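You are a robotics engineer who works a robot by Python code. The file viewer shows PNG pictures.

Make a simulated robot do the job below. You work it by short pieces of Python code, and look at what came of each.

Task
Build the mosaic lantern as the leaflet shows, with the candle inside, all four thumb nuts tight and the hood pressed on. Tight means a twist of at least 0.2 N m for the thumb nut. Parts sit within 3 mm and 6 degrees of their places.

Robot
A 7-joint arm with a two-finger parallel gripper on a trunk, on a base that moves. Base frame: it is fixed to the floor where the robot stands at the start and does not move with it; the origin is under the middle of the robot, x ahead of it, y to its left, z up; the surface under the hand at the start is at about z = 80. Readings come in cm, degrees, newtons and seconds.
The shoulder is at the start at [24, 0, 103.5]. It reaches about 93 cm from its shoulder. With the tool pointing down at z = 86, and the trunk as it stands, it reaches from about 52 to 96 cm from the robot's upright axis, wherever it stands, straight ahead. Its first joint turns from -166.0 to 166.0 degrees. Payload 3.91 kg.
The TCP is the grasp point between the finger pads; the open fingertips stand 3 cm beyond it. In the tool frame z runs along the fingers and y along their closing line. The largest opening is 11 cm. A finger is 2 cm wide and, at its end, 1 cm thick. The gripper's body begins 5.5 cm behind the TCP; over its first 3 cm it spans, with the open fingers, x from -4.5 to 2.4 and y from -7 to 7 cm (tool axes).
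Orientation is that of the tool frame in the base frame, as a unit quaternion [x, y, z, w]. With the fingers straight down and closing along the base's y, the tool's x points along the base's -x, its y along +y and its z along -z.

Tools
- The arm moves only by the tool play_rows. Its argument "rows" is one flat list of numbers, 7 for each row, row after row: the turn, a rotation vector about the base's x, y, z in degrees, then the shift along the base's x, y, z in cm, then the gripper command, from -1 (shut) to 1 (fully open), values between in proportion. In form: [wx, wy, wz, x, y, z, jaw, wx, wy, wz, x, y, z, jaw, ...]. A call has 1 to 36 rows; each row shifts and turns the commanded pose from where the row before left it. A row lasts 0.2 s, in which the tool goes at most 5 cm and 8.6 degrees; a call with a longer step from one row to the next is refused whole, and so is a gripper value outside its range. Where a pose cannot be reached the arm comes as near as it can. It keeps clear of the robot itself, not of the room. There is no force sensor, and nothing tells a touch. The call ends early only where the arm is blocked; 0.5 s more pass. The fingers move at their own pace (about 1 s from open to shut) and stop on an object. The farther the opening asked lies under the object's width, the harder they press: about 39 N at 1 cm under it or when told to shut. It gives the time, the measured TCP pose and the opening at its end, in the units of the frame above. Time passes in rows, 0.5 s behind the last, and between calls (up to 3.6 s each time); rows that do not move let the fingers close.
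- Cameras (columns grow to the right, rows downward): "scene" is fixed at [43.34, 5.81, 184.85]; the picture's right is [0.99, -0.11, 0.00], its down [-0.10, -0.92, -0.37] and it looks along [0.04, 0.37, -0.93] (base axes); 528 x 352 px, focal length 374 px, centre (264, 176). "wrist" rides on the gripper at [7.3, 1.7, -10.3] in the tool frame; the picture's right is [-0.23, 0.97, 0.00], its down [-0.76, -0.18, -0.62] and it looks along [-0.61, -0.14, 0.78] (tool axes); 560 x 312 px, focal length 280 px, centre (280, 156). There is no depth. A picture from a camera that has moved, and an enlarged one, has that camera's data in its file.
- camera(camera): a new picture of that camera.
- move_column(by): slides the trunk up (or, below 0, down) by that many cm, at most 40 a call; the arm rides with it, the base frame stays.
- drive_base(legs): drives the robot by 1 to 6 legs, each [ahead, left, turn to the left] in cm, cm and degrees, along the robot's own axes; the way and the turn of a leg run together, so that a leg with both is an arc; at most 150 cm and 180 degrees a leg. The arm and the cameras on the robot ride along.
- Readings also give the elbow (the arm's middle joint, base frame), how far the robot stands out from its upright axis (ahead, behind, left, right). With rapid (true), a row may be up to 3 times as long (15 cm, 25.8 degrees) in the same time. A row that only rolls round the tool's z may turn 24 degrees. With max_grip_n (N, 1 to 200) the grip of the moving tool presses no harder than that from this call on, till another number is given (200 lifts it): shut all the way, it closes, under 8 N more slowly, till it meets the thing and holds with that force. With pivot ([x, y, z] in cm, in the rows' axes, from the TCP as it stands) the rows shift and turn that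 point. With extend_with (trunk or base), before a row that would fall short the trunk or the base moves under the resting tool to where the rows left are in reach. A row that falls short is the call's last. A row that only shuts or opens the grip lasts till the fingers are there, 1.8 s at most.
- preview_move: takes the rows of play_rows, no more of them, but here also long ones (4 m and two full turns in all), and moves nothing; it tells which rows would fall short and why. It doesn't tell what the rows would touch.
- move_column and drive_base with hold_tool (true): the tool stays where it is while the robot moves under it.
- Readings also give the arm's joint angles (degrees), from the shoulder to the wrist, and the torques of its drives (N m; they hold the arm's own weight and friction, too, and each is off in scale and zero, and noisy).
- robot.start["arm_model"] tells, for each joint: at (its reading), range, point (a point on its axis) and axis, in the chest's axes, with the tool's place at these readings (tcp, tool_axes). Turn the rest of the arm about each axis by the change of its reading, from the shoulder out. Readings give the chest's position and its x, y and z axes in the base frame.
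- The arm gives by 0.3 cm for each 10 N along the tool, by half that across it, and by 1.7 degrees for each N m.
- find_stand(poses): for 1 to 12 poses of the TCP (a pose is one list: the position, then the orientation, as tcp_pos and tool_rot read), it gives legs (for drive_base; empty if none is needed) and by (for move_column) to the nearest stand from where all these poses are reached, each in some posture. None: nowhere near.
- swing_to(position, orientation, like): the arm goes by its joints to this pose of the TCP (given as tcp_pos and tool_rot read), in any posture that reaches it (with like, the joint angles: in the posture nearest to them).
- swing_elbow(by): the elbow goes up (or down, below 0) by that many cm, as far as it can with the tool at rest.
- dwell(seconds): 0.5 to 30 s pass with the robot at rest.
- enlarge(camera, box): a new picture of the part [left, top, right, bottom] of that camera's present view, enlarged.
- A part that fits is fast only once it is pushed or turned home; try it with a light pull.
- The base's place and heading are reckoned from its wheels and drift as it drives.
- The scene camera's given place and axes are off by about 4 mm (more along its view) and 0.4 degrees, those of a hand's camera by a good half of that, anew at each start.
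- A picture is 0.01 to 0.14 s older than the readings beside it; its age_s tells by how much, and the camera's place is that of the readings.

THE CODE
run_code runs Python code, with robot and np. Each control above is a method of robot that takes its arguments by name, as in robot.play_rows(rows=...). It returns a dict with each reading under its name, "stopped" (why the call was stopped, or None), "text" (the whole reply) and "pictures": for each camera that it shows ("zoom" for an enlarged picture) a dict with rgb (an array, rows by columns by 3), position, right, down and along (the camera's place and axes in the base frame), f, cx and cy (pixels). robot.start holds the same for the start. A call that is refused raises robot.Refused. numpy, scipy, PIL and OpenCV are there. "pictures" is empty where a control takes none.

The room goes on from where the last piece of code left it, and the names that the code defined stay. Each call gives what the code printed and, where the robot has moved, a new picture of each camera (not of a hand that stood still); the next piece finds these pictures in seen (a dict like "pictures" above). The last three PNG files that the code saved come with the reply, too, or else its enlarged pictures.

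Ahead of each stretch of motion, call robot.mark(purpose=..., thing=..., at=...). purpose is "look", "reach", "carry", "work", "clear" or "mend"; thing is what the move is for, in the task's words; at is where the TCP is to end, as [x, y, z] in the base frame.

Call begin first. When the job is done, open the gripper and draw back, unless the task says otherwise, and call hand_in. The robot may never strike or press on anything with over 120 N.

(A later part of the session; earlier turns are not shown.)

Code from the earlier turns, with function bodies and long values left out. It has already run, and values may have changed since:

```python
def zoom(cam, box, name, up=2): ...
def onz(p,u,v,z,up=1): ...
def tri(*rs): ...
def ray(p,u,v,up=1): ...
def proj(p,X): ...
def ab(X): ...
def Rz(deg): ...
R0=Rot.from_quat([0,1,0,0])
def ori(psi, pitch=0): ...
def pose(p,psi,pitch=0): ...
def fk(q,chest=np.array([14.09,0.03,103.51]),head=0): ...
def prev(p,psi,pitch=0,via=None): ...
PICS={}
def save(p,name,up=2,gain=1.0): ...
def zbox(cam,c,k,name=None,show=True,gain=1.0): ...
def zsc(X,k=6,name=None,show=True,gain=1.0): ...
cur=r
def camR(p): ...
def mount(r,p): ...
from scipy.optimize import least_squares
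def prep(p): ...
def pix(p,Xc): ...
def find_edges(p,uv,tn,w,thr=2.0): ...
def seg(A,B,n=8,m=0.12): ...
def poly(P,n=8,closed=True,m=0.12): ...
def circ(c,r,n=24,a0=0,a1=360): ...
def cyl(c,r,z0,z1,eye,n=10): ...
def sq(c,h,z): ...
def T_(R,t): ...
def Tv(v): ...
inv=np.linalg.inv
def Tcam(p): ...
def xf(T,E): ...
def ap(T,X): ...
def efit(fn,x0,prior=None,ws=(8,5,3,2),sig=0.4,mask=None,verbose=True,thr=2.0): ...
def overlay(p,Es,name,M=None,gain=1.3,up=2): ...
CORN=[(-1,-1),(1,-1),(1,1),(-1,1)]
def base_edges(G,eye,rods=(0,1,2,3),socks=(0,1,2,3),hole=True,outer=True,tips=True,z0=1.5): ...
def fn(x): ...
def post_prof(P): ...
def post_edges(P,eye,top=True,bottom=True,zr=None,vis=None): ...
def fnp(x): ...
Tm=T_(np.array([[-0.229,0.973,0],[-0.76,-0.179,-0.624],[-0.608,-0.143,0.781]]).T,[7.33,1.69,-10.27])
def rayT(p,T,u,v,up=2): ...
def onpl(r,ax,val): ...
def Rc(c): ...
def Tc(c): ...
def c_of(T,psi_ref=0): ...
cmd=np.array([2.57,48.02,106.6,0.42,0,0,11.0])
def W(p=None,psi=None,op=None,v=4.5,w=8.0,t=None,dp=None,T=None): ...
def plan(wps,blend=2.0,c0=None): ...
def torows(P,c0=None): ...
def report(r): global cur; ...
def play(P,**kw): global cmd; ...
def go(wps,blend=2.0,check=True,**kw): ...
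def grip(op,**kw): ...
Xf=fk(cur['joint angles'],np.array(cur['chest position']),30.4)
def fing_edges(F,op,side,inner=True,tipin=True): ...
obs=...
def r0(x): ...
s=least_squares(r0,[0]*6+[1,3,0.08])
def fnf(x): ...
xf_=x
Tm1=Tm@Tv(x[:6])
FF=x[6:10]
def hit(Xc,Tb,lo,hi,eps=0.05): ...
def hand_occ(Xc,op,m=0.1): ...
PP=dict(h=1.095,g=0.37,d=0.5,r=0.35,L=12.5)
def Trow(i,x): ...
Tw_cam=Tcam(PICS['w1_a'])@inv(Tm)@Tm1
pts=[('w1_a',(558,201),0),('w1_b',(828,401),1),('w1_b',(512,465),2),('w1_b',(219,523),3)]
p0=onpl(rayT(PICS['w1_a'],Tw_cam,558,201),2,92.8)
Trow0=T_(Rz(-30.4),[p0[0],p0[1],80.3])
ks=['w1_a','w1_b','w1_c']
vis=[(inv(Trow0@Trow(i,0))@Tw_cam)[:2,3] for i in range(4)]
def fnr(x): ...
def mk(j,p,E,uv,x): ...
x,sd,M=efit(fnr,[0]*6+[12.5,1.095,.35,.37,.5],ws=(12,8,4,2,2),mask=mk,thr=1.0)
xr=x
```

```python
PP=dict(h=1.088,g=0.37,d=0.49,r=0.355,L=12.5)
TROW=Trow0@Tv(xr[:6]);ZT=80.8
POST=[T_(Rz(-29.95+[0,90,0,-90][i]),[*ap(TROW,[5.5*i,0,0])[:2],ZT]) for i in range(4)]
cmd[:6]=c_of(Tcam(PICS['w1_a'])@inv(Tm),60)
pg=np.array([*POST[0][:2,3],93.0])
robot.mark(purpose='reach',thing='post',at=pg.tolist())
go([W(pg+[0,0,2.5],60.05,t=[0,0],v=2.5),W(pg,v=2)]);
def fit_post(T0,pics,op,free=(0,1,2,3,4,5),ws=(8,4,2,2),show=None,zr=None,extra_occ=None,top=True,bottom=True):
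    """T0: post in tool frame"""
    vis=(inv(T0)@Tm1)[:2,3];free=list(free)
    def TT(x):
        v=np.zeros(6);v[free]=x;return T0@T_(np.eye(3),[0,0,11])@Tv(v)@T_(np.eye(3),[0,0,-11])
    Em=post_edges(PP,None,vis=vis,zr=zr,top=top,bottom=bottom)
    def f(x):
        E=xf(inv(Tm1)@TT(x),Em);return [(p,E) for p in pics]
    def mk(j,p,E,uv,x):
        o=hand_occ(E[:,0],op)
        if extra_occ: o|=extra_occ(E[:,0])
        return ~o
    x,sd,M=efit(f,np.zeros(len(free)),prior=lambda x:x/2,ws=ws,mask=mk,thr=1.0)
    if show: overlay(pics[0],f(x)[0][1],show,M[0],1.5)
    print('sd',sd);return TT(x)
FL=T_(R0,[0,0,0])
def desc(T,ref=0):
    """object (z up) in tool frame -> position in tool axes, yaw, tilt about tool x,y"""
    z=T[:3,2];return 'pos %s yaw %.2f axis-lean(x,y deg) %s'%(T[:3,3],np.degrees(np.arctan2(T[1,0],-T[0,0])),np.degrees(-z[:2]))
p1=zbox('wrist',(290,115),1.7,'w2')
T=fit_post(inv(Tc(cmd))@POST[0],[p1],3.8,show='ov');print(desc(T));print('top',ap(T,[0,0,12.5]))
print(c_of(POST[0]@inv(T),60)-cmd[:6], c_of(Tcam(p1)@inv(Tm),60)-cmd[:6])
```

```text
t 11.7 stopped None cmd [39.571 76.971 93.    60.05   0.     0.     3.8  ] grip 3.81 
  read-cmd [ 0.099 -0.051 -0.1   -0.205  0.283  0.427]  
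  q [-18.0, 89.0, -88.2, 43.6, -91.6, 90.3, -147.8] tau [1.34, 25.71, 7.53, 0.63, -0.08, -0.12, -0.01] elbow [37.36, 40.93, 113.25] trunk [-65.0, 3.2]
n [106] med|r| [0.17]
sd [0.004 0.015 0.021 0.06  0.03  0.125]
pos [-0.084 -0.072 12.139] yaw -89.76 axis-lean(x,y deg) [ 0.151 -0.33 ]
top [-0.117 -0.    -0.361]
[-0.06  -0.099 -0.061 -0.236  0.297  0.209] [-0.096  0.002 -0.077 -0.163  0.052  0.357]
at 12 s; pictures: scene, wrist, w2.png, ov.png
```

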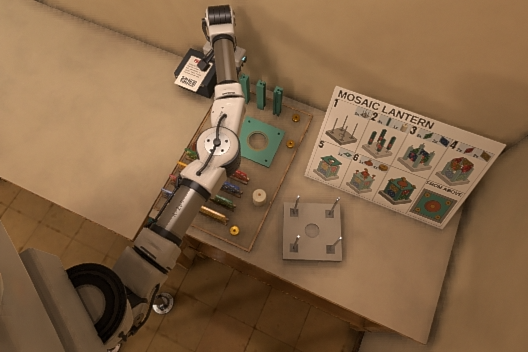

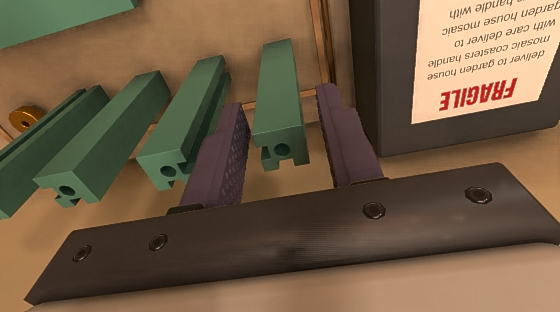

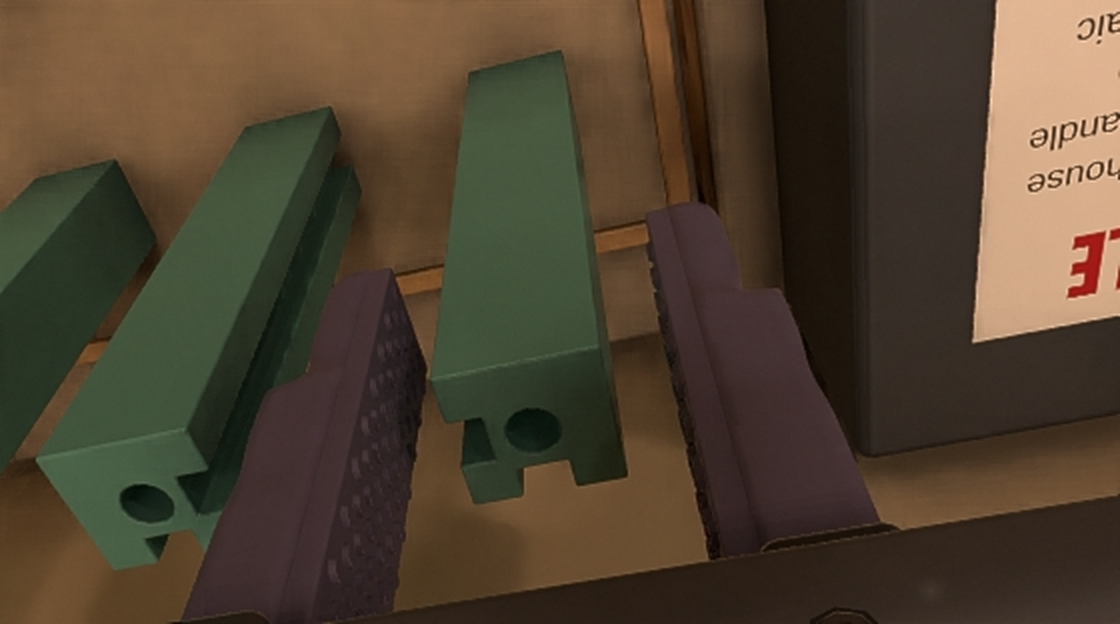

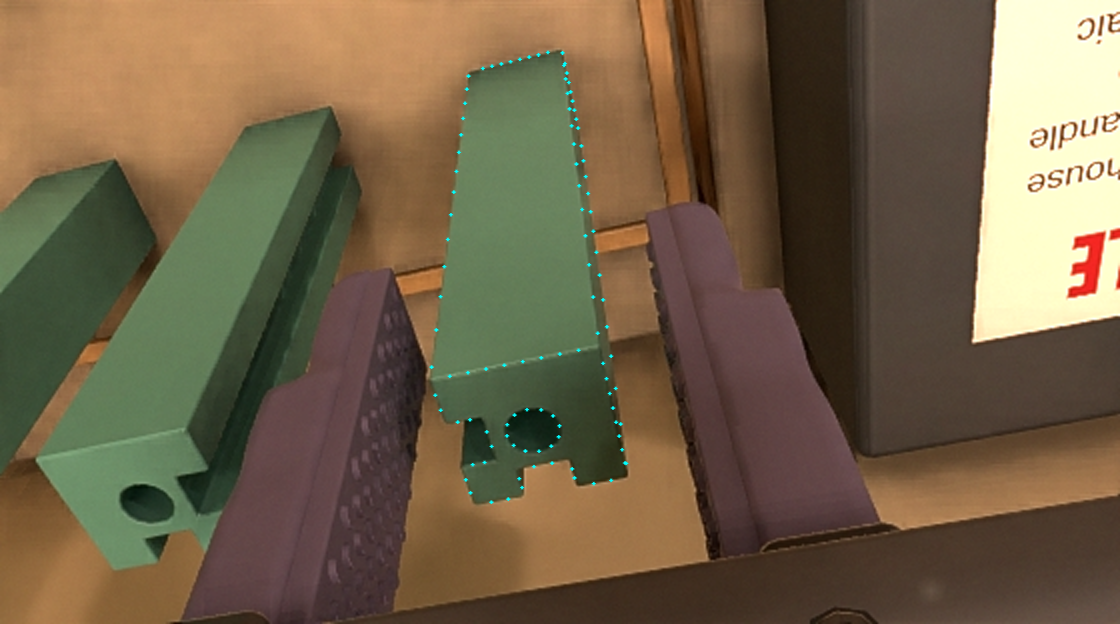

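```python
off=c_of(POST[0]@inv(T),60)-cmd[:6]
cmd[3:6]+=[-0.2,0.3,0.24]
# scene frame -> robot frame (first estimate)
TRS=T_(Rz(0.86),[39.571,76.971,80.8])@T_(np.eye(3),[-40.333,-76.665,-80.7])
TB=T_(Rz(-7.61),[59.279,29.124,82.8])
GB=dict(hb=7.99,rh=2.04,s=5.0,hs=1.188,rr=0.293,H=14.24,rt=0.198)
def rodxy(i,z=0): return ap(TB,[CORN[i][0]*5,CORN[i][1]*5,z])
# corners: 0 near-left, 1 near-right, 2 far-right, 3 far-left
grip(0,max_grip_n=20)
hov=rodxy(3,14.24+12.14+1.0)
robot.mark(purpose='carry',thing='post',at=hov.tolist())
b_=np.array([np.cos(np.radians(60.05)),np.sin(np.radians(60.05)),0]);a_=np.array([b_[1],-b_[0],0])
go([W(dp=[0,0,2.5],v=2),W(dp=-4*b_+[0,0,4],v=3.5),W(hov+[-2,6,0.8],-7.6,t=[0,0]),W(hov,v=2.5)]);
```

```text
t 13.2 stopped None cmd [39.571 76.971 93.    59.85   0.3    0.24   0.   ] grip 2.19 
  read-cmd [ 0.119 -0.071 -0.07  -0.104 -0.158 -0.026]  
  q [-18.0, 89.1, -88.2, 43.6, -91.7, 90.3, -147.8] tau [1.01, 25.77, 7.14, 0.59, -0.11, 0.01, -0.06] elbow [37.36, 40.93, 113.25] trunk [-65.0, 3.2]
t 16.8 stopped None cmd [ 54.985  34.742 110.18   -7.6     0.      0.      0.   ] grip 2.19 
  read-cmd [-0.115 -0.012 -0.08  -0.081 -0.107  0.122]  
  q [55.6, 104.7, -74.6, 107.1, -71.1, 100.0, -86.8] tau [1.35, 16.46, 10.24, -1.66, -0.14, 0.16, -0.12] elbow [48.92, -0.28, 123.15] trunk [-65.0, 3.2]
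at 17 s; pictures: scene, wrist
```

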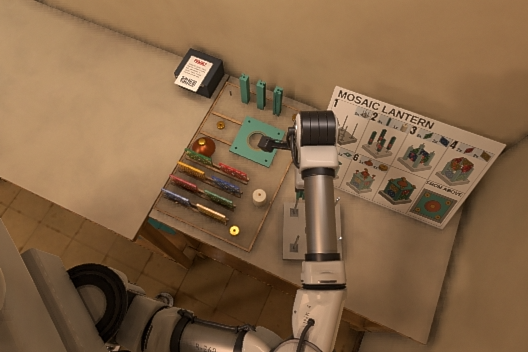

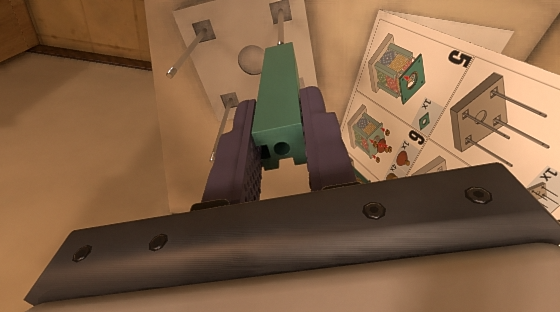

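```python
zsc([26,49,84],5,'s_rackL',True,1.3);zsc([35,43,84],5,'s_rackR',False)
def held_occ(Th,lo,hi):
    return lambda Xc: hit(Xc,inv(Tm1)@Th,lo,hi,0.0)
def fit_base(T0,pics,op,occ=None,show=None,ws=(10,6,3,2),efn=None,thr=1.0,**kw):
    """T0: base in tool frame"""
    eye=(inv(T0)@Tm1)[:3,3];Em=efn(eye) if efn else base_edges(GB,eye,**kw)
    def f(x):
        E=xf(inv(Tm1)@T0@Tv(x),Em);return [(p,E) for p in pics]
    def mk(j,p,E,uv,x):
        o=hand_occ(E[:,0],op)
        if occ: o|=occ(E[:,0],inv(Tm1)@T0@Tv(x))
        return ~o
    x,sd,M=efit(f,np.zeros(6),prior=lambda x:x/np.array([.5,.5,.5,.7,.7,1]),ws=ws,mask=mk,thr=thr)
    if show: overlay(pics[0],f(x)[0][1],show,M[0],1.4)
    print('sd',sd);return T0@Tv(x)
pa=zbox('wrist',(250,85),2.0,'w3a',False);pb=zbox('wrist',(283,105),2.3,'w3b',False)
Tp=fit_post(T,[pb],2.2,show='ov');print(desc(Tp),'top',ap(Tp,[0,0,12.5]))
ho=held_occ(Tp,[-1.2,-1.2,-.1],[1.2,1.2,12.6])
Tb=fit_base(inv(Tc(cmd))@TB,[pa],2.2,occ=lambda X,T:ho(X),show='ov2')
def rel(Tb,Th): 
    D=inv(Tb)@Th;return np.r_[D[:3,3],np.degrees(np.arctan2(D[1,0],D[0,0])),np.degrees(D[:2,2])]
print('post in base',rel(Tb,Tp))
print('base from cmd',rel(np.eye(4),Tc(cmd)@Tb),'from cam',rel(np.eye(4),Tcam(pa)@inv(Tm)@Tb))
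```

```text
n [84] med|r| [0.15]
sd [0.004 0.011 0.017 0.041 0.025 0.127]
pos [-0.412  0.005 12.096] yaw -89.86 axis-lean(x,y deg) [-1.856 -0.063] top [-0.007  0.019 -0.397]
n [186] med|r| [0.08]
sd [0.005 0.004 0.015 0.033 0.038 0.029]
post in base [ -4.621   4.998  15.223 -89.815  -1.873   0.261]
base from cmd [59.312 29.178 82.842 -7.641 -0.01  -0.2  ] from cam [59.141 29.166 82.725 -7.515  0.167 -0.078]
at 17 s; pictures: s_rackL.png, ov.png, ov2.png
```

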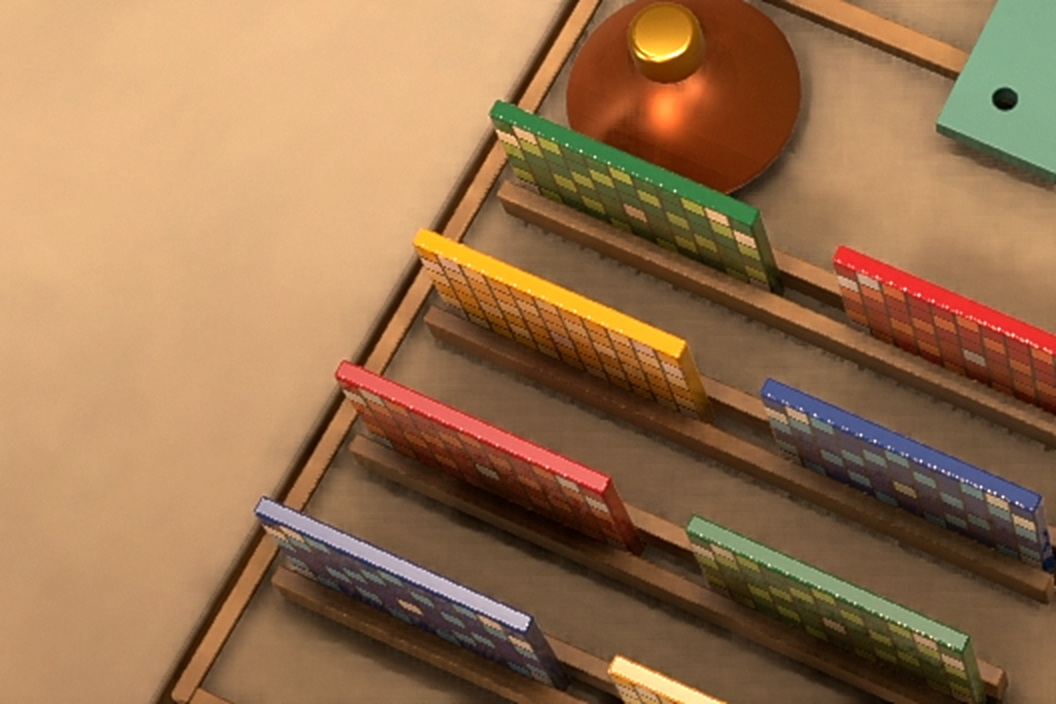

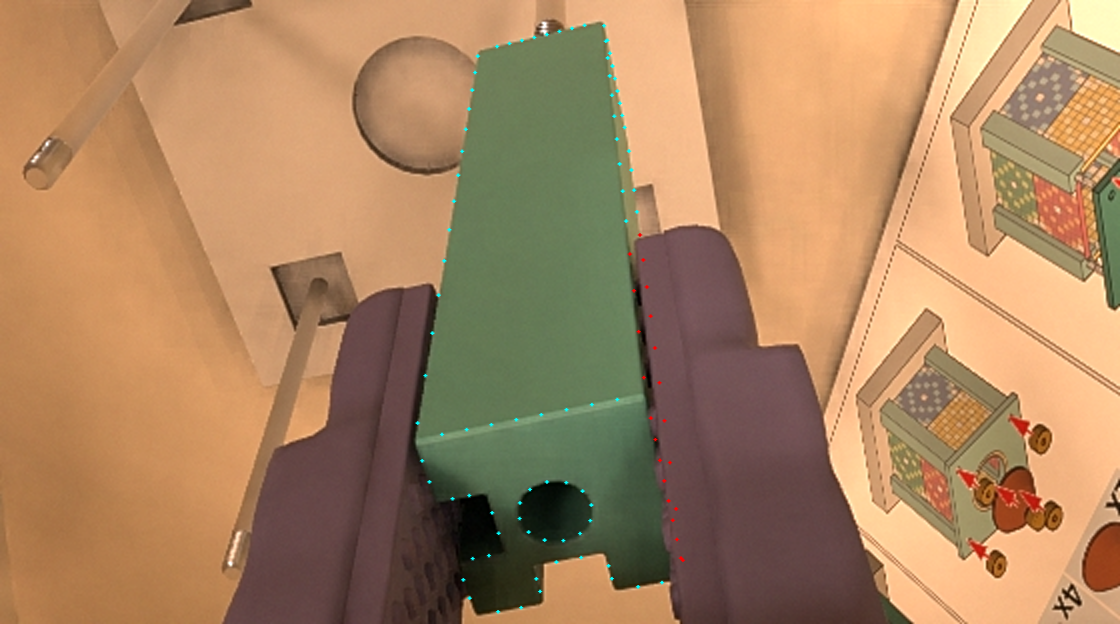

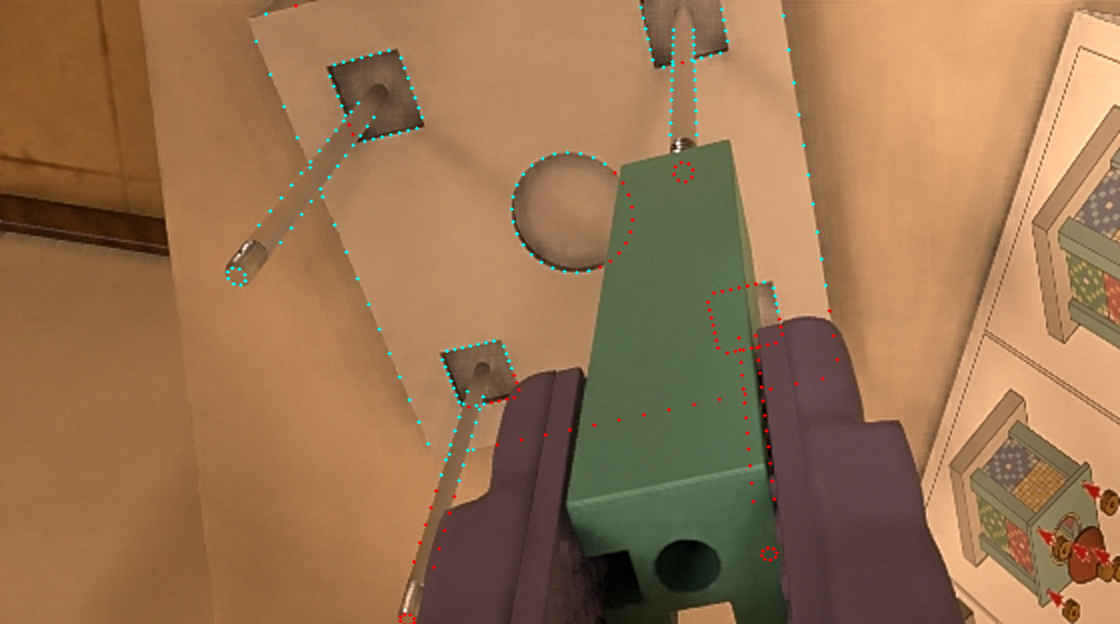

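```python
TB=T_(Rz(-7.6),[59.27,29.16,82.8])
def aim(Tb,Th,D):
    """command pose that puts the held thing at D in the base's frame"""
    return c_of(Tc(cmd)@Tb@D@inv(Th),cmd[3])
def Wc(c,**k): return W(c[:3],c[3],t=c[4:6],**k)
def Dpost(i,z): return T_(Rz([0,90,180,-90][i]),[CORN[i][0]*5,CORN[i][1]*5,z])
c=aim(Tb,Tp,Dpost(3,14.24+0.3));print(c-cmd[:6])
go([Wc(c,v=1,w=2)])
def look_post(show=True,occ2=None,**kw):
    global Tp,Tb,pa,pb
    pa=zbox('wrist',(250,85),2.0);pb=zbox('wrist',(283,105),2.3)
    Tp=fit_post(Tp,[pb],2.2,show='ov' if show else None);print(desc(Tp),'top',ap(Tp,[0,0,12.5]))
    ho=held_occ(Tp,[-1.2,-1.2,-.1],[1.2,1.2,12.6])
    Tb=fit_base(inv(Tc(cmd))@TB,[pa],2.2,occ=lambda X,T:ho(X)|(occ2(X,T) if occ2 else False),show='ov2' if show else None,**kw)
    print('post in base',rel(Tb,Tp))
    print('base from cmd',rel(np.eye(4),Tc(cmd)@Tb),'from cam',rel(np.eye(4),Tcam(pa)@inv(Tm)@Tb))
look_post(False)
```

```text
[ 0.009 -0.052 -0.676 -0.183  0.514  1.821]
t 17.7 stopped None cmd [ 54.994  34.69  109.504  -7.783   0.514   1.821   0.   ] grip 2.19 
  read-cmd [ 0.016  0.07  -0.084  0.102 -0.62   0.023]  
  q [55.4, 103.7, -75.2, 106.5, -70.5, 100.0, -87.2] tau [0.97, 16.03, 10.56, -1.21, -0.1, -0.09, -0.07] elbow [48.87, 0.08, 122.88] trunk [-65.0, 3.2]
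n [84] med|r| [0.13]
sd [0.004 0.01  0.017 0.039 0.025 0.126]
pos [-0.411  0.005 12.093] yaw -89.89 axis-lean(x,y deg) [-1.864 -0.063] top [-0.005  0.019 -0.4  ]
n [170] med|r| [0.08]
sd [0.005 0.005 0.016 0.041 0.038 0.032]
post in base [ -4.934   4.97   14.555 -89.892  -0.141   0.32 ]
base from cmd [59.214 29.292 82.791 -7.778  0.079 -0.535] from cam [59.21  29.163 82.896 -7.604  0.107  0.003]
at 18 s; pictures: scene, wrist, 077_zoom.png, 078_zoom.png
```

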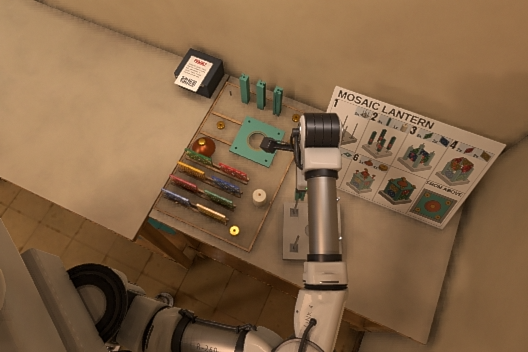

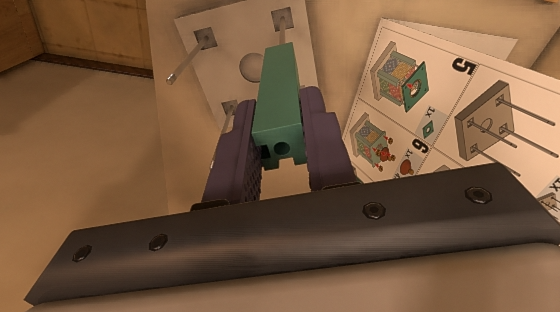

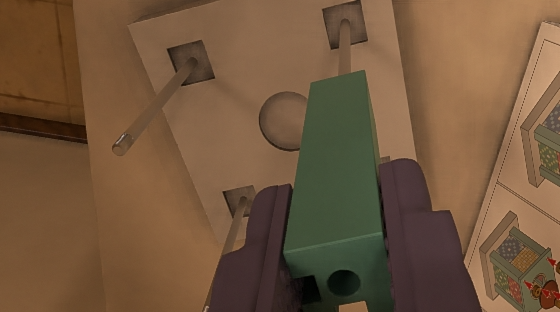

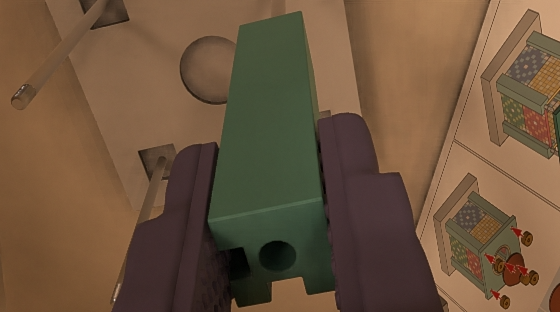

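```python
def bdir(v): return TB[:3,:3]@np.array(v,float)
go([W(dp=bdir([-0.05,0.0,-0.3]),v=0.5),W(dp=[0,0,-2.5],v=0.9)],blend=1)
look_post(False)
```

```text
t 19.1 stopped None cmd [ 54.945  34.696 106.704  -7.783   0.514   1.821   0.   ] grip 2.19 
  read-cmd [-0.055  0.184 -0.154  0.102 -0.506  0.015]  
  q [55.8, 101.7, -77.6, 108.4, -73.0, 97.9, -86.7] tau [0.97, 16.89, 10.87, -1.54, -0.07, 0.1, -0.06] elbow [49.49, -0.5, 121.68] trunk [-65.0, 3.2]
n [84] med|r| [0.13]
sd [0.004 0.01  0.017 0.039 0.025 0.125]
pos [-0.409  0.008 12.095] yaw -89.86 axis-lean(x,y deg) [-1.845 -0.046] top [-0.006  0.018 -0.398]
n [165] med|r| [0.08]
sd [0.004 0.004 0.013 0.039 0.035 0.031]
post in base [ -4.955   4.96   11.76  -89.872  -0.04    0.288]
base from cmd [59.205 29.278 82.793 -7.77  -0.    -0.509] from cam [59.066 28.983 82.829 -7.538  0.086 -0.027]
at 19 s; pictures: scene, wrist, 082_zoom.png, 083_zoom.png
```

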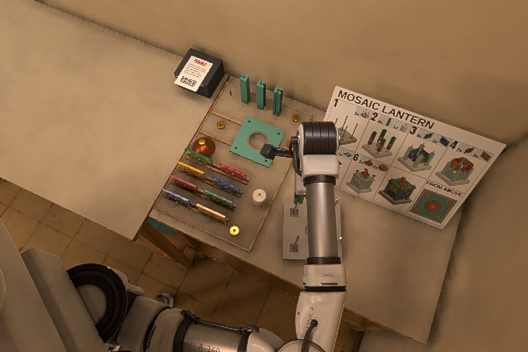

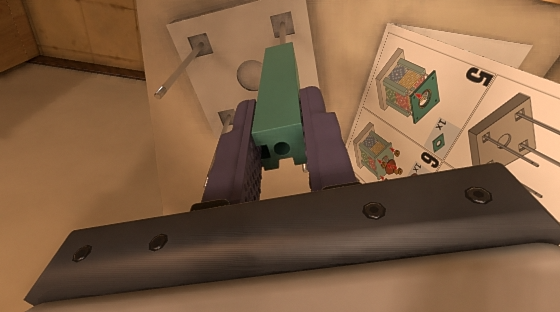

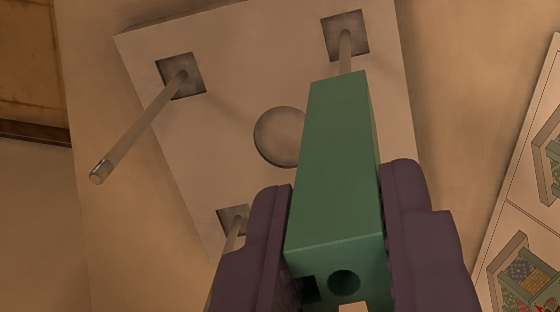

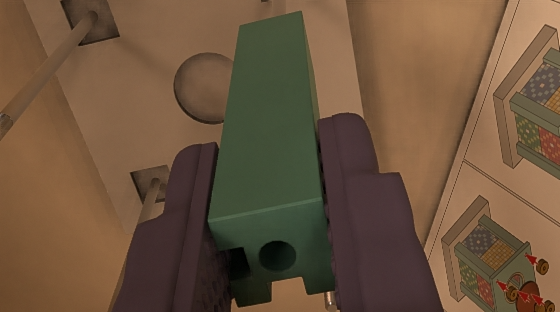

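```python
go([W(dp=bdir([-0.02,0.0,-10.8]),v=2.2),W(dp=[0,0,-1.5],v=0.7)],blend=1.5)
look_post(True)
```

```text
t 21.0 stopped None cmd [54.925 34.699 94.404 -7.783  0.514  1.821  0.   ] grip 2.19 
  read-cmd [-0.005  0.151  0.016  0.102 -0.513 -0.099]  
  q [56.2, 93.4, -89.8, 112.6, -85.0, 89.0, -85.6] tau [1.33, 14.92, 9.59, -0.15, -0.19, -0.28, -0.15] elbow [50.02, -0.92, 115.75] trunk [-65.0, 3.2]
n [83] med|r| [0.21]
sd [0.005 0.012 0.021 0.042 0.031 0.136]
pos [-0.365  0.01  12.101] yaw -89.88 axis-lean(x,y deg) [-1.648 -0.039] top [-0.005  0.019 -0.393]
n [91] med|r| [0.08]
sd [0.004 0.005 0.012 0.115 0.087 0.036]
post in base [ -4.996   4.985  -0.38  -89.886   0.089   0.338]
base from cmd [59.179 29.15  82.617 -7.775  0.06  -0.575] from cam [59.082 29.172 82.775 -7.563  0.13  -0.172]
at 21 s; pictures: scene, wrist, ov.png, ov2.png
```

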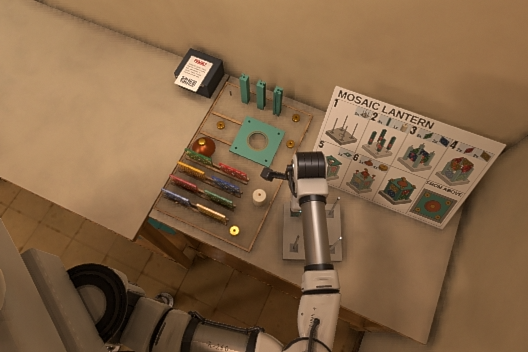

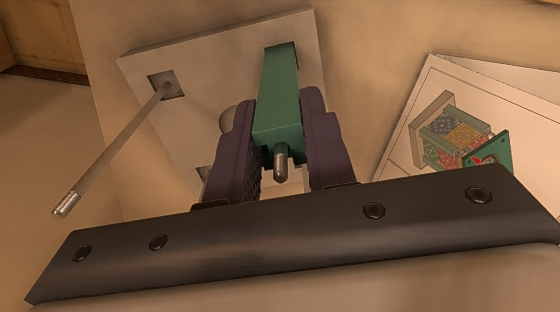

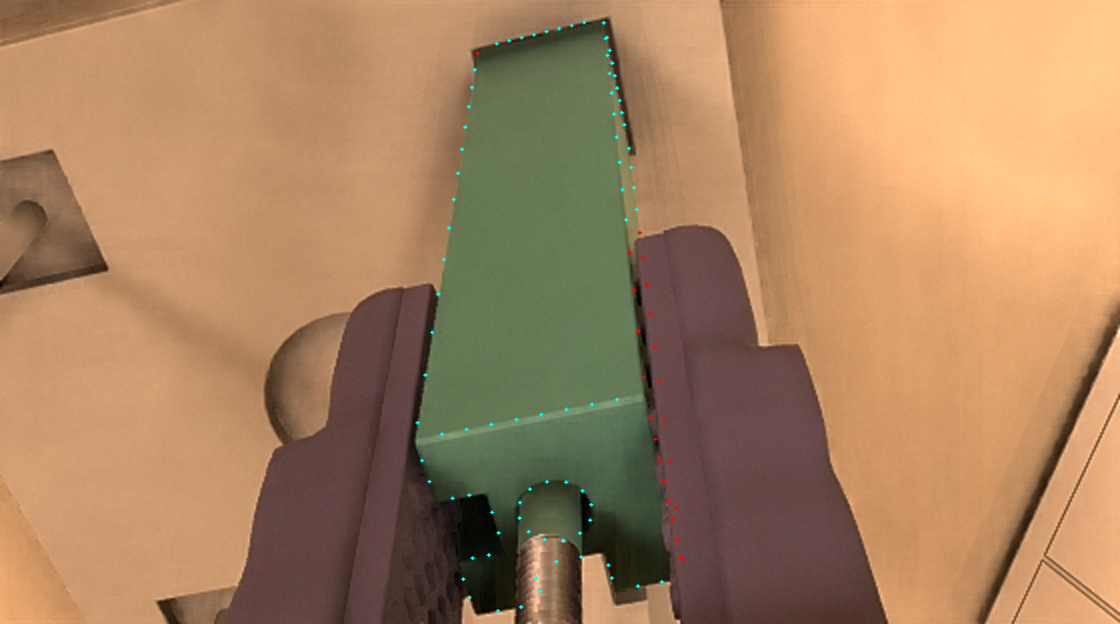

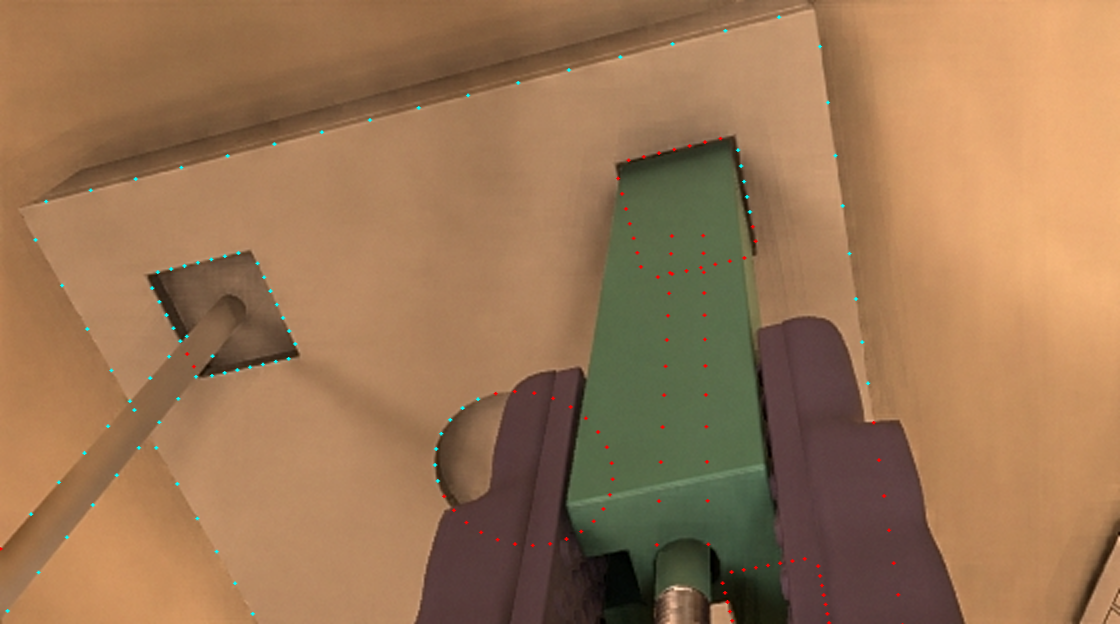

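```python
def to_post(i,z_clear=101.8):
    pg=np.array([*POST[i][:2,3],93.0])
    robot.mark(purpose='clear',thing='post',at=[cmd[0],cmd[1],z_clear])
    grip(3.8)
    robot.mark(purpose='reach',thing='post',at=pg.tolist())
    go([W([cmd[0],cmd[1],z_clear+0.7],v=3.5),W(pg-5*b_+[0,0,6.5],60.05,t=[0,0]),W(pg+[0,0,3.0],v=3.2),W(pg,v=1.8)])
    p1=zbox('wrist',(290,115),1.7)
    T=fit_post(inv(Tc(cmd))@POST[i],[p1],3.8,show='ov');print(desc(T));print('top',ap(T,[0,0,12.5]))
    return T
T=to_post(1)
```

```text
t 21.8 stopped None cmd [54.925 34.699 94.404 -7.783  0.514  1.821  3.8  ] grip 3.77 
  read-cmd [ 0.025  0.101  0.056  0.102  0.058 -0.138]  
  q [56.6, 93.2, -89.8, 112.9, -85.2, 88.6, -85.7] tau [1.35, 15.59, 10.95, -0.12, -0.02, -0.19, -0.1] elbow [49.92, -1.29, 115.24] trunk [-65.0, 3.2]
t 25.7 stopped None cmd [44.336 74.224 93.    60.05   0.     0.     3.8  ] grip 3.77 
  read-cmd [ 0.134  0.006 -0.12   0.051 -0.469  0.125]  
  q [-12.2, 91.2, -92.4, 46.5, -87.5, 89.5, -151.1] tau [1.37, 24.97, 7.66, -0.01, -0.09, -0.09, -0.05] elbow [40.3, 38.34, 113.87] trunk [-65.0, 3.2]
n [131] med|r| [0.27]
sd [0.013 0.003 0.019 0.029 0.055 0.136]
pos [-0.09   0.116 12.203] yaw -0.14 axis-lean(x,y deg) [-0.328  0.296]
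top [-0.019  0.051 -0.296]
at 26 s; pictures: scene, wrist, ov.png
```

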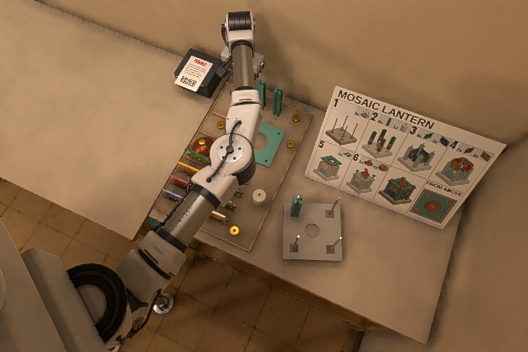

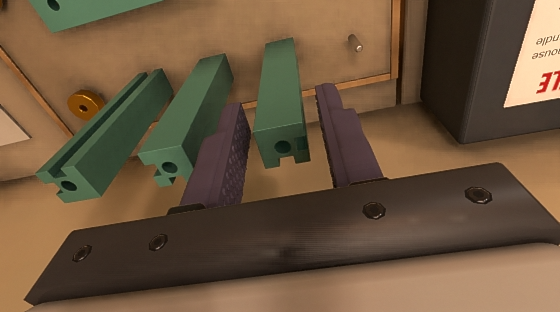

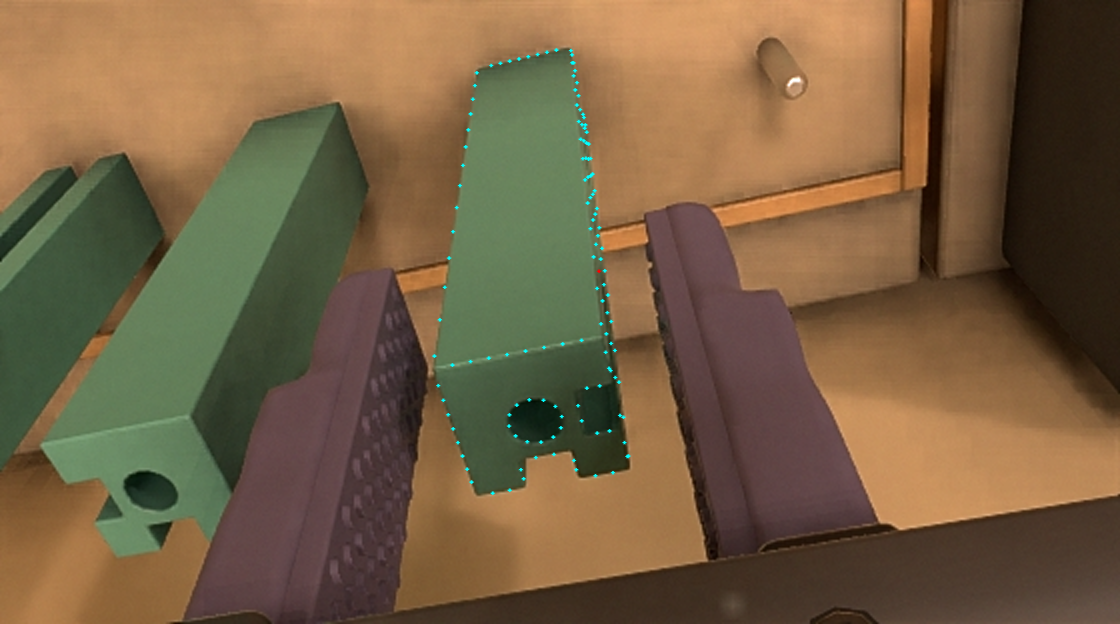

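```python
def post_edges(P,eye,top=True,bottom=True,zr=None,vis=None):
    pr=post_prof(P);L=P['L'];E=[];h=P['h']
    if top:
        for i in range(12):
            A,B=pr[i],pr[(i+1)%12]
            E.append(seg([*A,L],[*B,L],8 if i in(0,11) else 2,0.12 if i in(0,11) else 0.33))
        E.append(circ([0,0,L],P['r'],12))
    z0,z1=zr if zr else (0.3,L-0.3)
    ex,ey=vis if vis is not None else eye[:2]
    dv={'-y':-h-ey,'+x':ex-h,'+y':ey-h,'-x':-h-ex}
    cn={0:('-x','-y'),1:('-y','+x'),6:('+x','+y'),11:('+y','-x'),2:('+x',),5:('+x',),7:('+y',),10:('+y',)}
    for i,fs in cn.items():
        d=[dv[f] for f in fs]
        if len(fs)==1: ok=d[0]>2.5
        else: ok=max(d)>0 and not (min(d)>0 and min(d)<1.5)
        if ok: E.append(seg([*pr[i],z0],[*pr[i],z1],14,0))
    if bottom:
        for f,ii in {'-y':[0],'+x':[1,5],'+y':[6,10],'-x':[11]}.items():
            if dv[f]>1.5:
                for i in ii: E.append(seg([*pr[i],0],[*pr[(i+1)%12],0],8 if len(ii)==1 else 3,0.15 if len(ii)==1 else 0.25))
    return np.concatenate(E)
p1=zbox('wrist',(290,115),1.7)
Tw=Tc(cmd)@Tm1
o,d=rayT(p1,Tw,795,87);print('peg tip',tri((o,d),(POST[0][:3,3],np.array([0,0,1.]))))
TB=T_(Rz(-7.62),[59.2,29.17,82.8])
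def carry_post(T,k,psi,gap=0.5,via=None):
    global Tp
    grip(0,max_grip_n=20)
    Tp=fit_post(T,[zbox('wrist',(283,105),2.3)],2.2);print(desc(Tp))
    c=c_of(TB@Dpost(k,14.24+gap)@inv(Tp),psi);print('hover',c)
    robot.mark(purpose='carry',thing='post',at=c[:3].tolist())
    via=via if via is not None else [-2,6,1.5]
    go([W(dp=[0,0,5.5],v=2.0),W(dp=-4*b_+[0,0,4],v=3.5),W(c[:3]+via,c[3],t=c[4:6]),W(c[:3]+[0,0,0.6],v=2.5),W(c[:3],v=0.6)])
def posts_occ(ids):
    def f(X,T):
        o=np.zeros(len(X),bool)
        for i in ids: o|=hit(X,T@Dpost(i,-0.4),[-1.25,-1.25,0],[1.25,1.25,12.6],0.0)
        return o
    return f
carry_post(T,0,-7.6,via=[-4,7,1.5])
look_post(True,posts_occ([3]))
```

```text
peg tip (array([39.553, 76.971, 83.687]), [0.01817373485728669, 0.018173734857274797])
t 26.8 stopped None cmd [44.336 74.224 93.    60.05   0.     0.     0.   ] grip 2.21 
  read-cmd [ 0.104  0.006 -0.14   0.051 -0.469  0.125]  
  q [-12.2, 91.1, -92.4, 46.5, -87.5, 89.5, -151.1] tau [1.22, 24.6, 8.44, -0.25, -0.07, 0.01, -0.11] elbow [40.11, 38.47, 113.84] trunk [-65.0, 3.2]
n [58] med|r| [0.31]
sd [0.016 0.006 0.025 0.04  0.054 0.205]
pos [-0.144  0.026 12.365] yaw 0.48 axis-lean(x,y deg) [0.16  0.266]
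hover [ 53.409  24.933 109.904  -8.102  -0.286  -0.121]
t 31.1 stopped None cmd [ 53.409  24.933 109.904  -8.102  -0.286  -0.121   0.   ] grip 2.21 
  read-cmd [ 0.151 -0.123 -0.154 -0.037 -0.049  0.26 ]  
  q [72.3, 103.9, -71.3, 117.9, -68.8, 99.8, -91.9] tau [0.18, 13.97, 10.06, -2.17, -0.08, -0.05, -0.1] elbow [44.27, -9.28, 123.44] trunk [-65.0, 3.2]
n [66] med|r| [0.19]
sd [0.013 0.005 0.019 0.037 0.044 0.173]
pos [-0.092  0.033 12.152] yaw -0.43 axis-lean(x,y deg) [-0.446  0.111] top [ 0.005  0.008 -0.348]
n [129] med|r| [0.07]
sd [0.012 0.004 0.035 0.048 0.131 0.04 ]
post in base [-5.018 -4.956 14.86  -0.831 -0.607  0.277]
base from cmd [59.171 29.162 82.903 -7.699 -0.014 -0.118] from cam [59.132 29.067 82.793 -7.62   0.184 -0.114]
at 31 s; pictures: scene, wrist, ov.png, ov2.png
```

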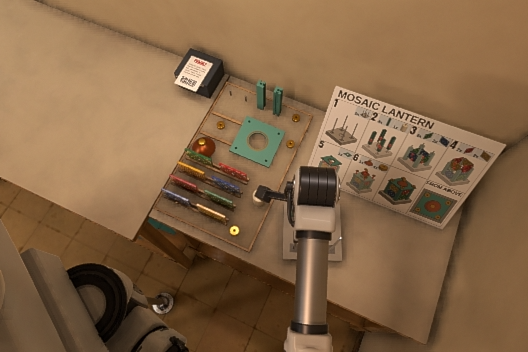

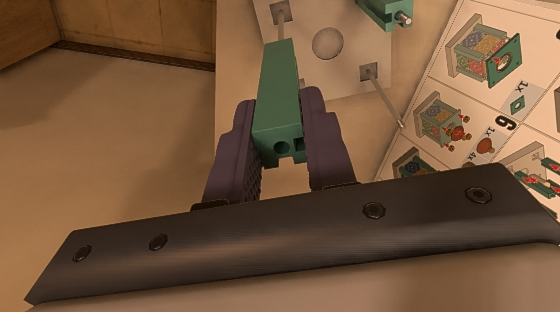

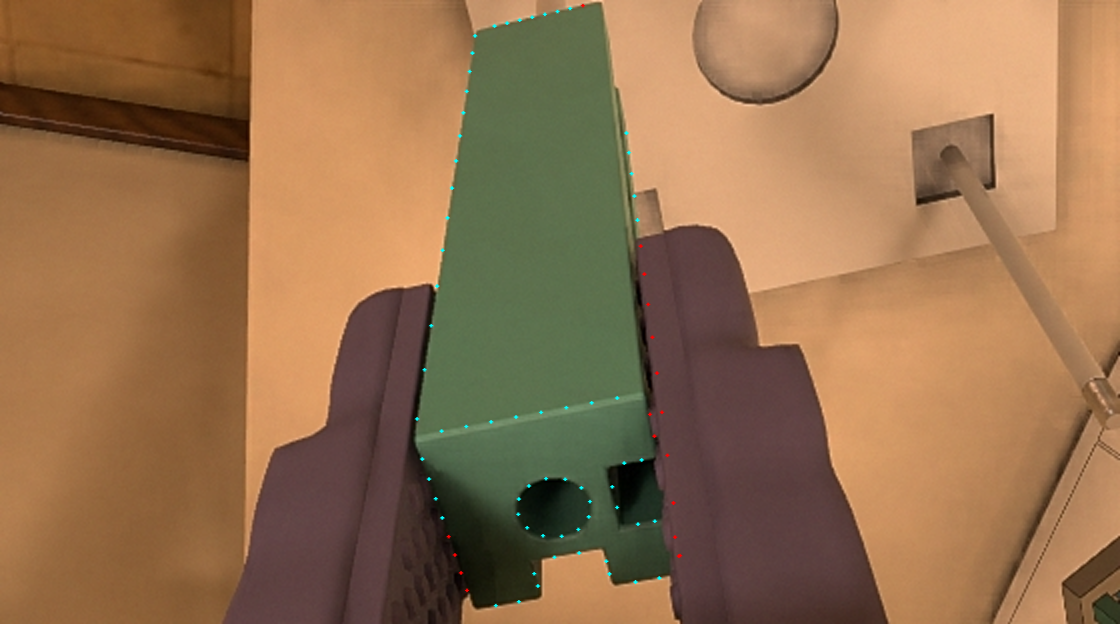

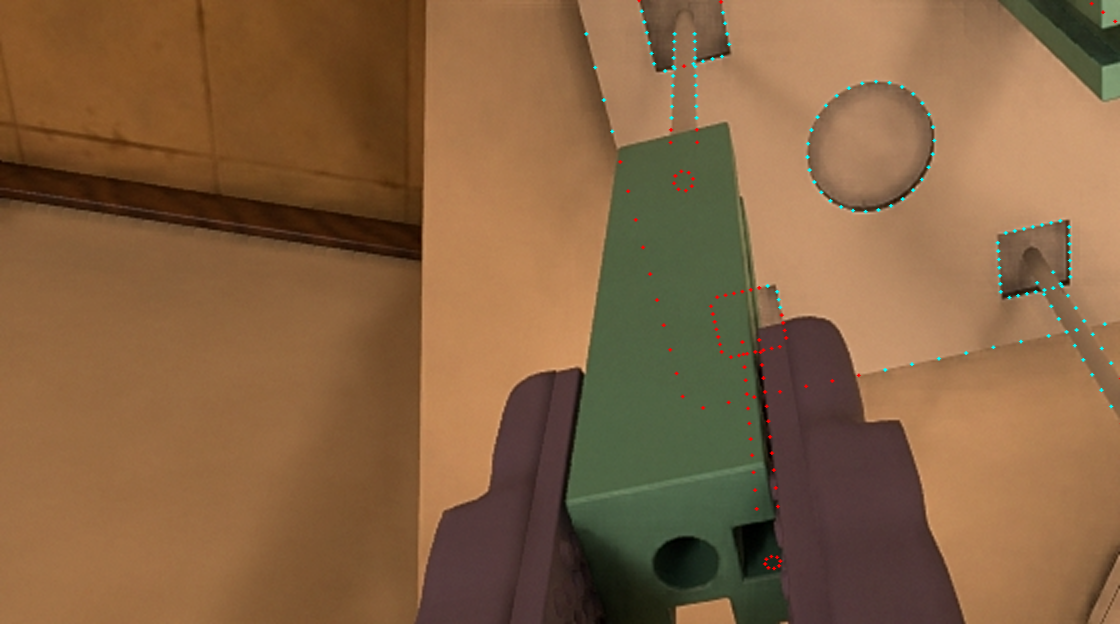

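```python
W0=robot.start['pictures']['wrist']
def autocrop(Xc,op,maxk=3.5,pad=8,occ=None):
    o=hand_occ(Xc,op)
    if occ is not None:o|=occ
    uv=pix(W0,Xc);ok=~o&(uv[:,0]>0)&(uv[:,0]<560)&(uv[:,1]>0)&(uv[:,1]<312)&(Xc[:,2]>1)
    lo=uv[ok].min(0)-pad;hi=uv[ok].max(0)+pad
    k=max(min(560/(hi[0]-lo[0]),312/(hi[1]-lo[1]),maxk),1.01)
    return zbox('wrist',(lo+hi)/2,k)
def post_fit2(T0,show=None,bottom=True):
    pics=[zbox('wrist',(283,102),2.15),zbox('wrist',(280,65),4.5),zbox('wrist',(283,143),4.5)]
    vis=(inv(T0)@Tm1)[:2,3]
    # front face edges of the post, whichever way it is turned
    k=int(round(np.degrees(np.arctan2(vis[1],vis[0]))/90));Rk=T_(Rz(90*k),[0,0,0]);h=PP['h']
    Em=np.concatenate([post_edges(PP,None,vis=vis,bottom=bottom),xf(Rk,seg([h,h,0.3],[h,h,12.2],14,0)),xf(Rk,seg([h,-h,0.3],[h,-h,12.2],14,0))])
    C=T_(np.eye(3),[0,0,11])
    def TT(x): return T0@C@Tv(x)@inv(C)
    def f(x):
        E=xf(inv(Tm1)@TT(x),Em);return [(p,E) for p in pics]
    def pr(x):
        T=TT(x);yaw=np.degrees(np.arctan2(T[1,0],-T[0,0]));yaw=(yaw+45)%90-45
        return np.array([(yaw-0.1)/0.05,(np.degrees(-T[1,2])+0.0)/0.1])
    x,sd,M=efit(f,np.zeros(6),prior=pr,ws=(8,4,2,2),mask=lambda j,p,E,uv,x:~hand_occ(E[:,0],2.2,0.0),thr=1.0)
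    if show: overlay(pics[0],f(x)[0][1],show,M[0],1.5)
    return TT(x)
def look_post(show=True,occ2=None,bottom=True,**kw):
    global Tp,Tb,pa
    Tp=post_fit2(Tp,'ov' if show else None,bottom);print(desc(Tp),'top',ap(Tp,[0,0,12.5]))
    ho=held_occ(Tp,[-1.2,-1.2,-.1],[1.2,1.2,12.6]);T0=inv(Tc(cmd))@TB
    Xc=xf(inv(Tm1)@T0,base_edges(GB,(inv(T0)@Tm1)[:3,3]))[:,0]
    pa=autocrop(Xc,2.2,occ=ho(Xc))
    Tb=fit_base(T0,[pa],2.2,occ=lambda X,T:ho(X)|(occ2(X,T) if occ2 else False),show='ov2' if show else None,**kw)
    print('post in base',rel(Tb,Tp))
    print('base from cmd',rel(np.eye(4),Tc(cmd)@Tb),'from cam',rel(np.eye(4),Tcam(pa)@inv(Tm)@Tb))
look_post(True,posts_occ([3]))
```

```text
n [98, 45, 47] med|r| [0.18, 0.14, 0.38]
pos [-0.085  0.041 12.139] yaw 0.04 axis-lean(x,y deg) [-0.456  0.11 ] top [ 0.014  0.017 -0.361]
n [167] med|r| [0.07]
sd [0.006 0.003 0.013 0.026 0.028 0.027]
post in base [-5.009 -4.953 14.889 -0.349 -0.548  0.256]
base from cmd [59.174 29.159 82.891 -7.715 -0.079 -0.086] from cam [59.135 29.064 82.781 -7.636  0.118 -0.082]
at 31 s; pictures: ov.png, ov2.png
```

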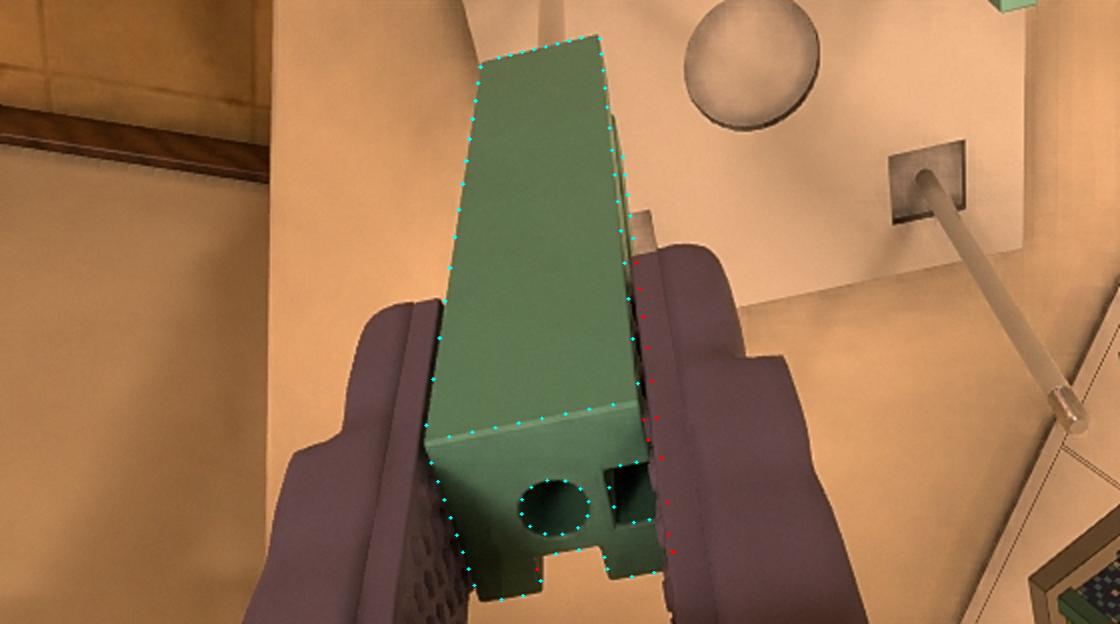

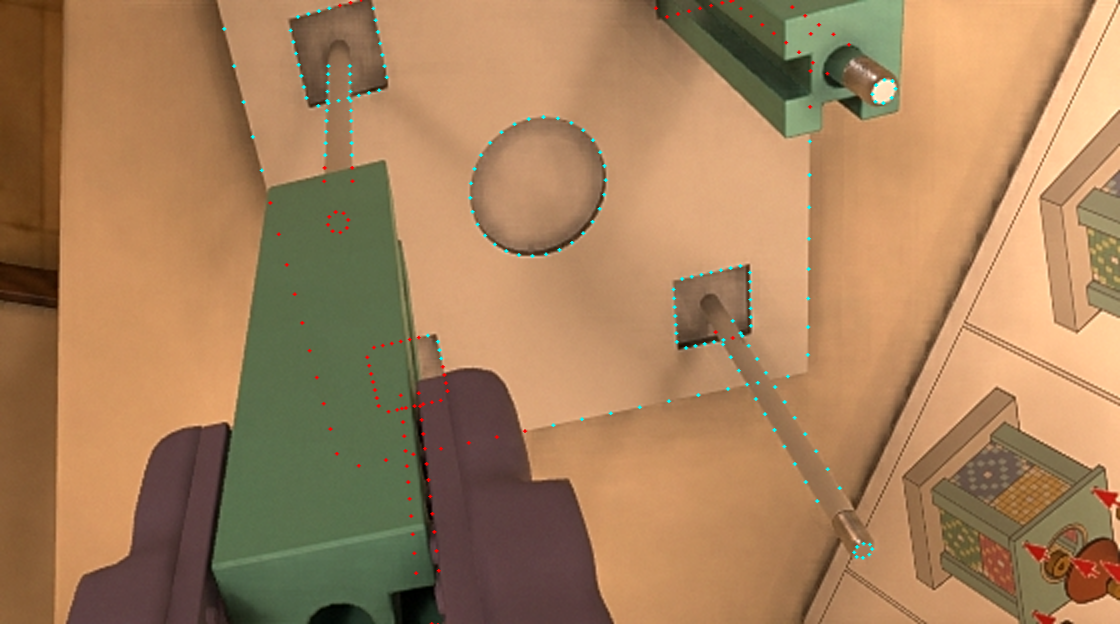

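```python
def engage(k):
    r=rel(Tb,Tp);D=Dpost(k,0)
    c=aim(Tb,Tp,Dpost(k,11.8))
    go([W(dp=bdir([D[0,3]-r[0],D[1,3]-r[1],14.45-r[2]]),v=0.5),W(dp=[0,0,-0.9],v=0.7),Wc(c,v=1.0)],blend=1)
def seat(k):
    r=rel(Tb,Tp);D=Dpost(k,0)
    top=ap(inv(Tb)@Tp,[0,0,9]);dxy=0.7*(D[:2,3]-top[:2])
    go([W(dp=bdir([*dxy,1.0-r[2]]),v=2.2),W(dp=[0,0,-1.5],v=0.7)],blend=1.5)
engage(0);look_post(False,posts_occ([3]))
r=rel(Tb,Tp)
if abs(r[2]-11.8)<0.25 and np.hypot(r[0]+5,r[1]+5)<0.12:
    seat(0);look_post(True,posts_occ([3]),bottom=False)
```

```text
t 32.4 stopped None cmd [ 53.523  24.821 106.816  -7.75    0.038   0.387   0.   ] grip 2.21 
  read-cmd [ 0.037 -0.081 -0.116 -0.397 -0.349  0.095]  
  q [72.6, 101.5, -74.5, 119.9, -71.8, 97.7, -91.5] tau [1.53, 14.57, 10.65, -1.36, -0.09, -0.13, -0.06] elbow [44.31, -9.71, 121.68] trunk [-65.0, 3.2]
n [98, 45, 47] med|r| [0.18, 0.17, 0.36]
pos [-0.087  0.037 12.143] yaw 0.03 axis-lean(x,y deg) [-0.444  0.103] top [ 0.01   0.015 -0.356]
n [161] med|r| [0.09]
sd [0.007 0.004 0.014 0.036 0.035 0.031]
post in base [-5.054 -5.031 11.804 -0.351 -0.038  0.272]
base from cmd [59.202 29.269 82.902 -7.367 -0.064 -0.354] from cam [59.096 29.076 82.796 -7.615 -0.004 -0.086]
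t 34.5 stopped None cmd [53.564 24.807 94.512 -7.75   0.038  0.387  0.   ] grip 2.21 
  read-cmd [ 0.036  0.033  0.038 -0.397 -0.349  0.095]  
  q [72.9, 93.5, -89.2, 124.1, -86.3, 89.1, -90.3] tau [1.5, 13.9, 9.4, -0.22, -0.12, -0.24, -0.13] elbow [45.21, -10.23, 115.77] trunk [-65.0, 3.2]
n [79, 36, 40] med|r| [0.44, 0.4, 0.38]
pos [ 0.157  0.146 12.208] yaw 0.12 axis-lean(x,y deg) [1.083 0.737] top [-0.079 -0.015 -0.289]
n [101] med|r| [0.09]
sd [0.006 0.004 0.01  0.036 0.031 0.035]
post in base [-5.217 -4.918 -0.432 -0.301  1.455 -0.401]
base from cmd [59.147 29.19  82.765 -7.336 -0.031 -0.331] from cam [59.144 29.173 82.847 -7.565  0.101 -0.088]
at 35 s; pictures: scene, wrist, ov.png, ov2.png
```

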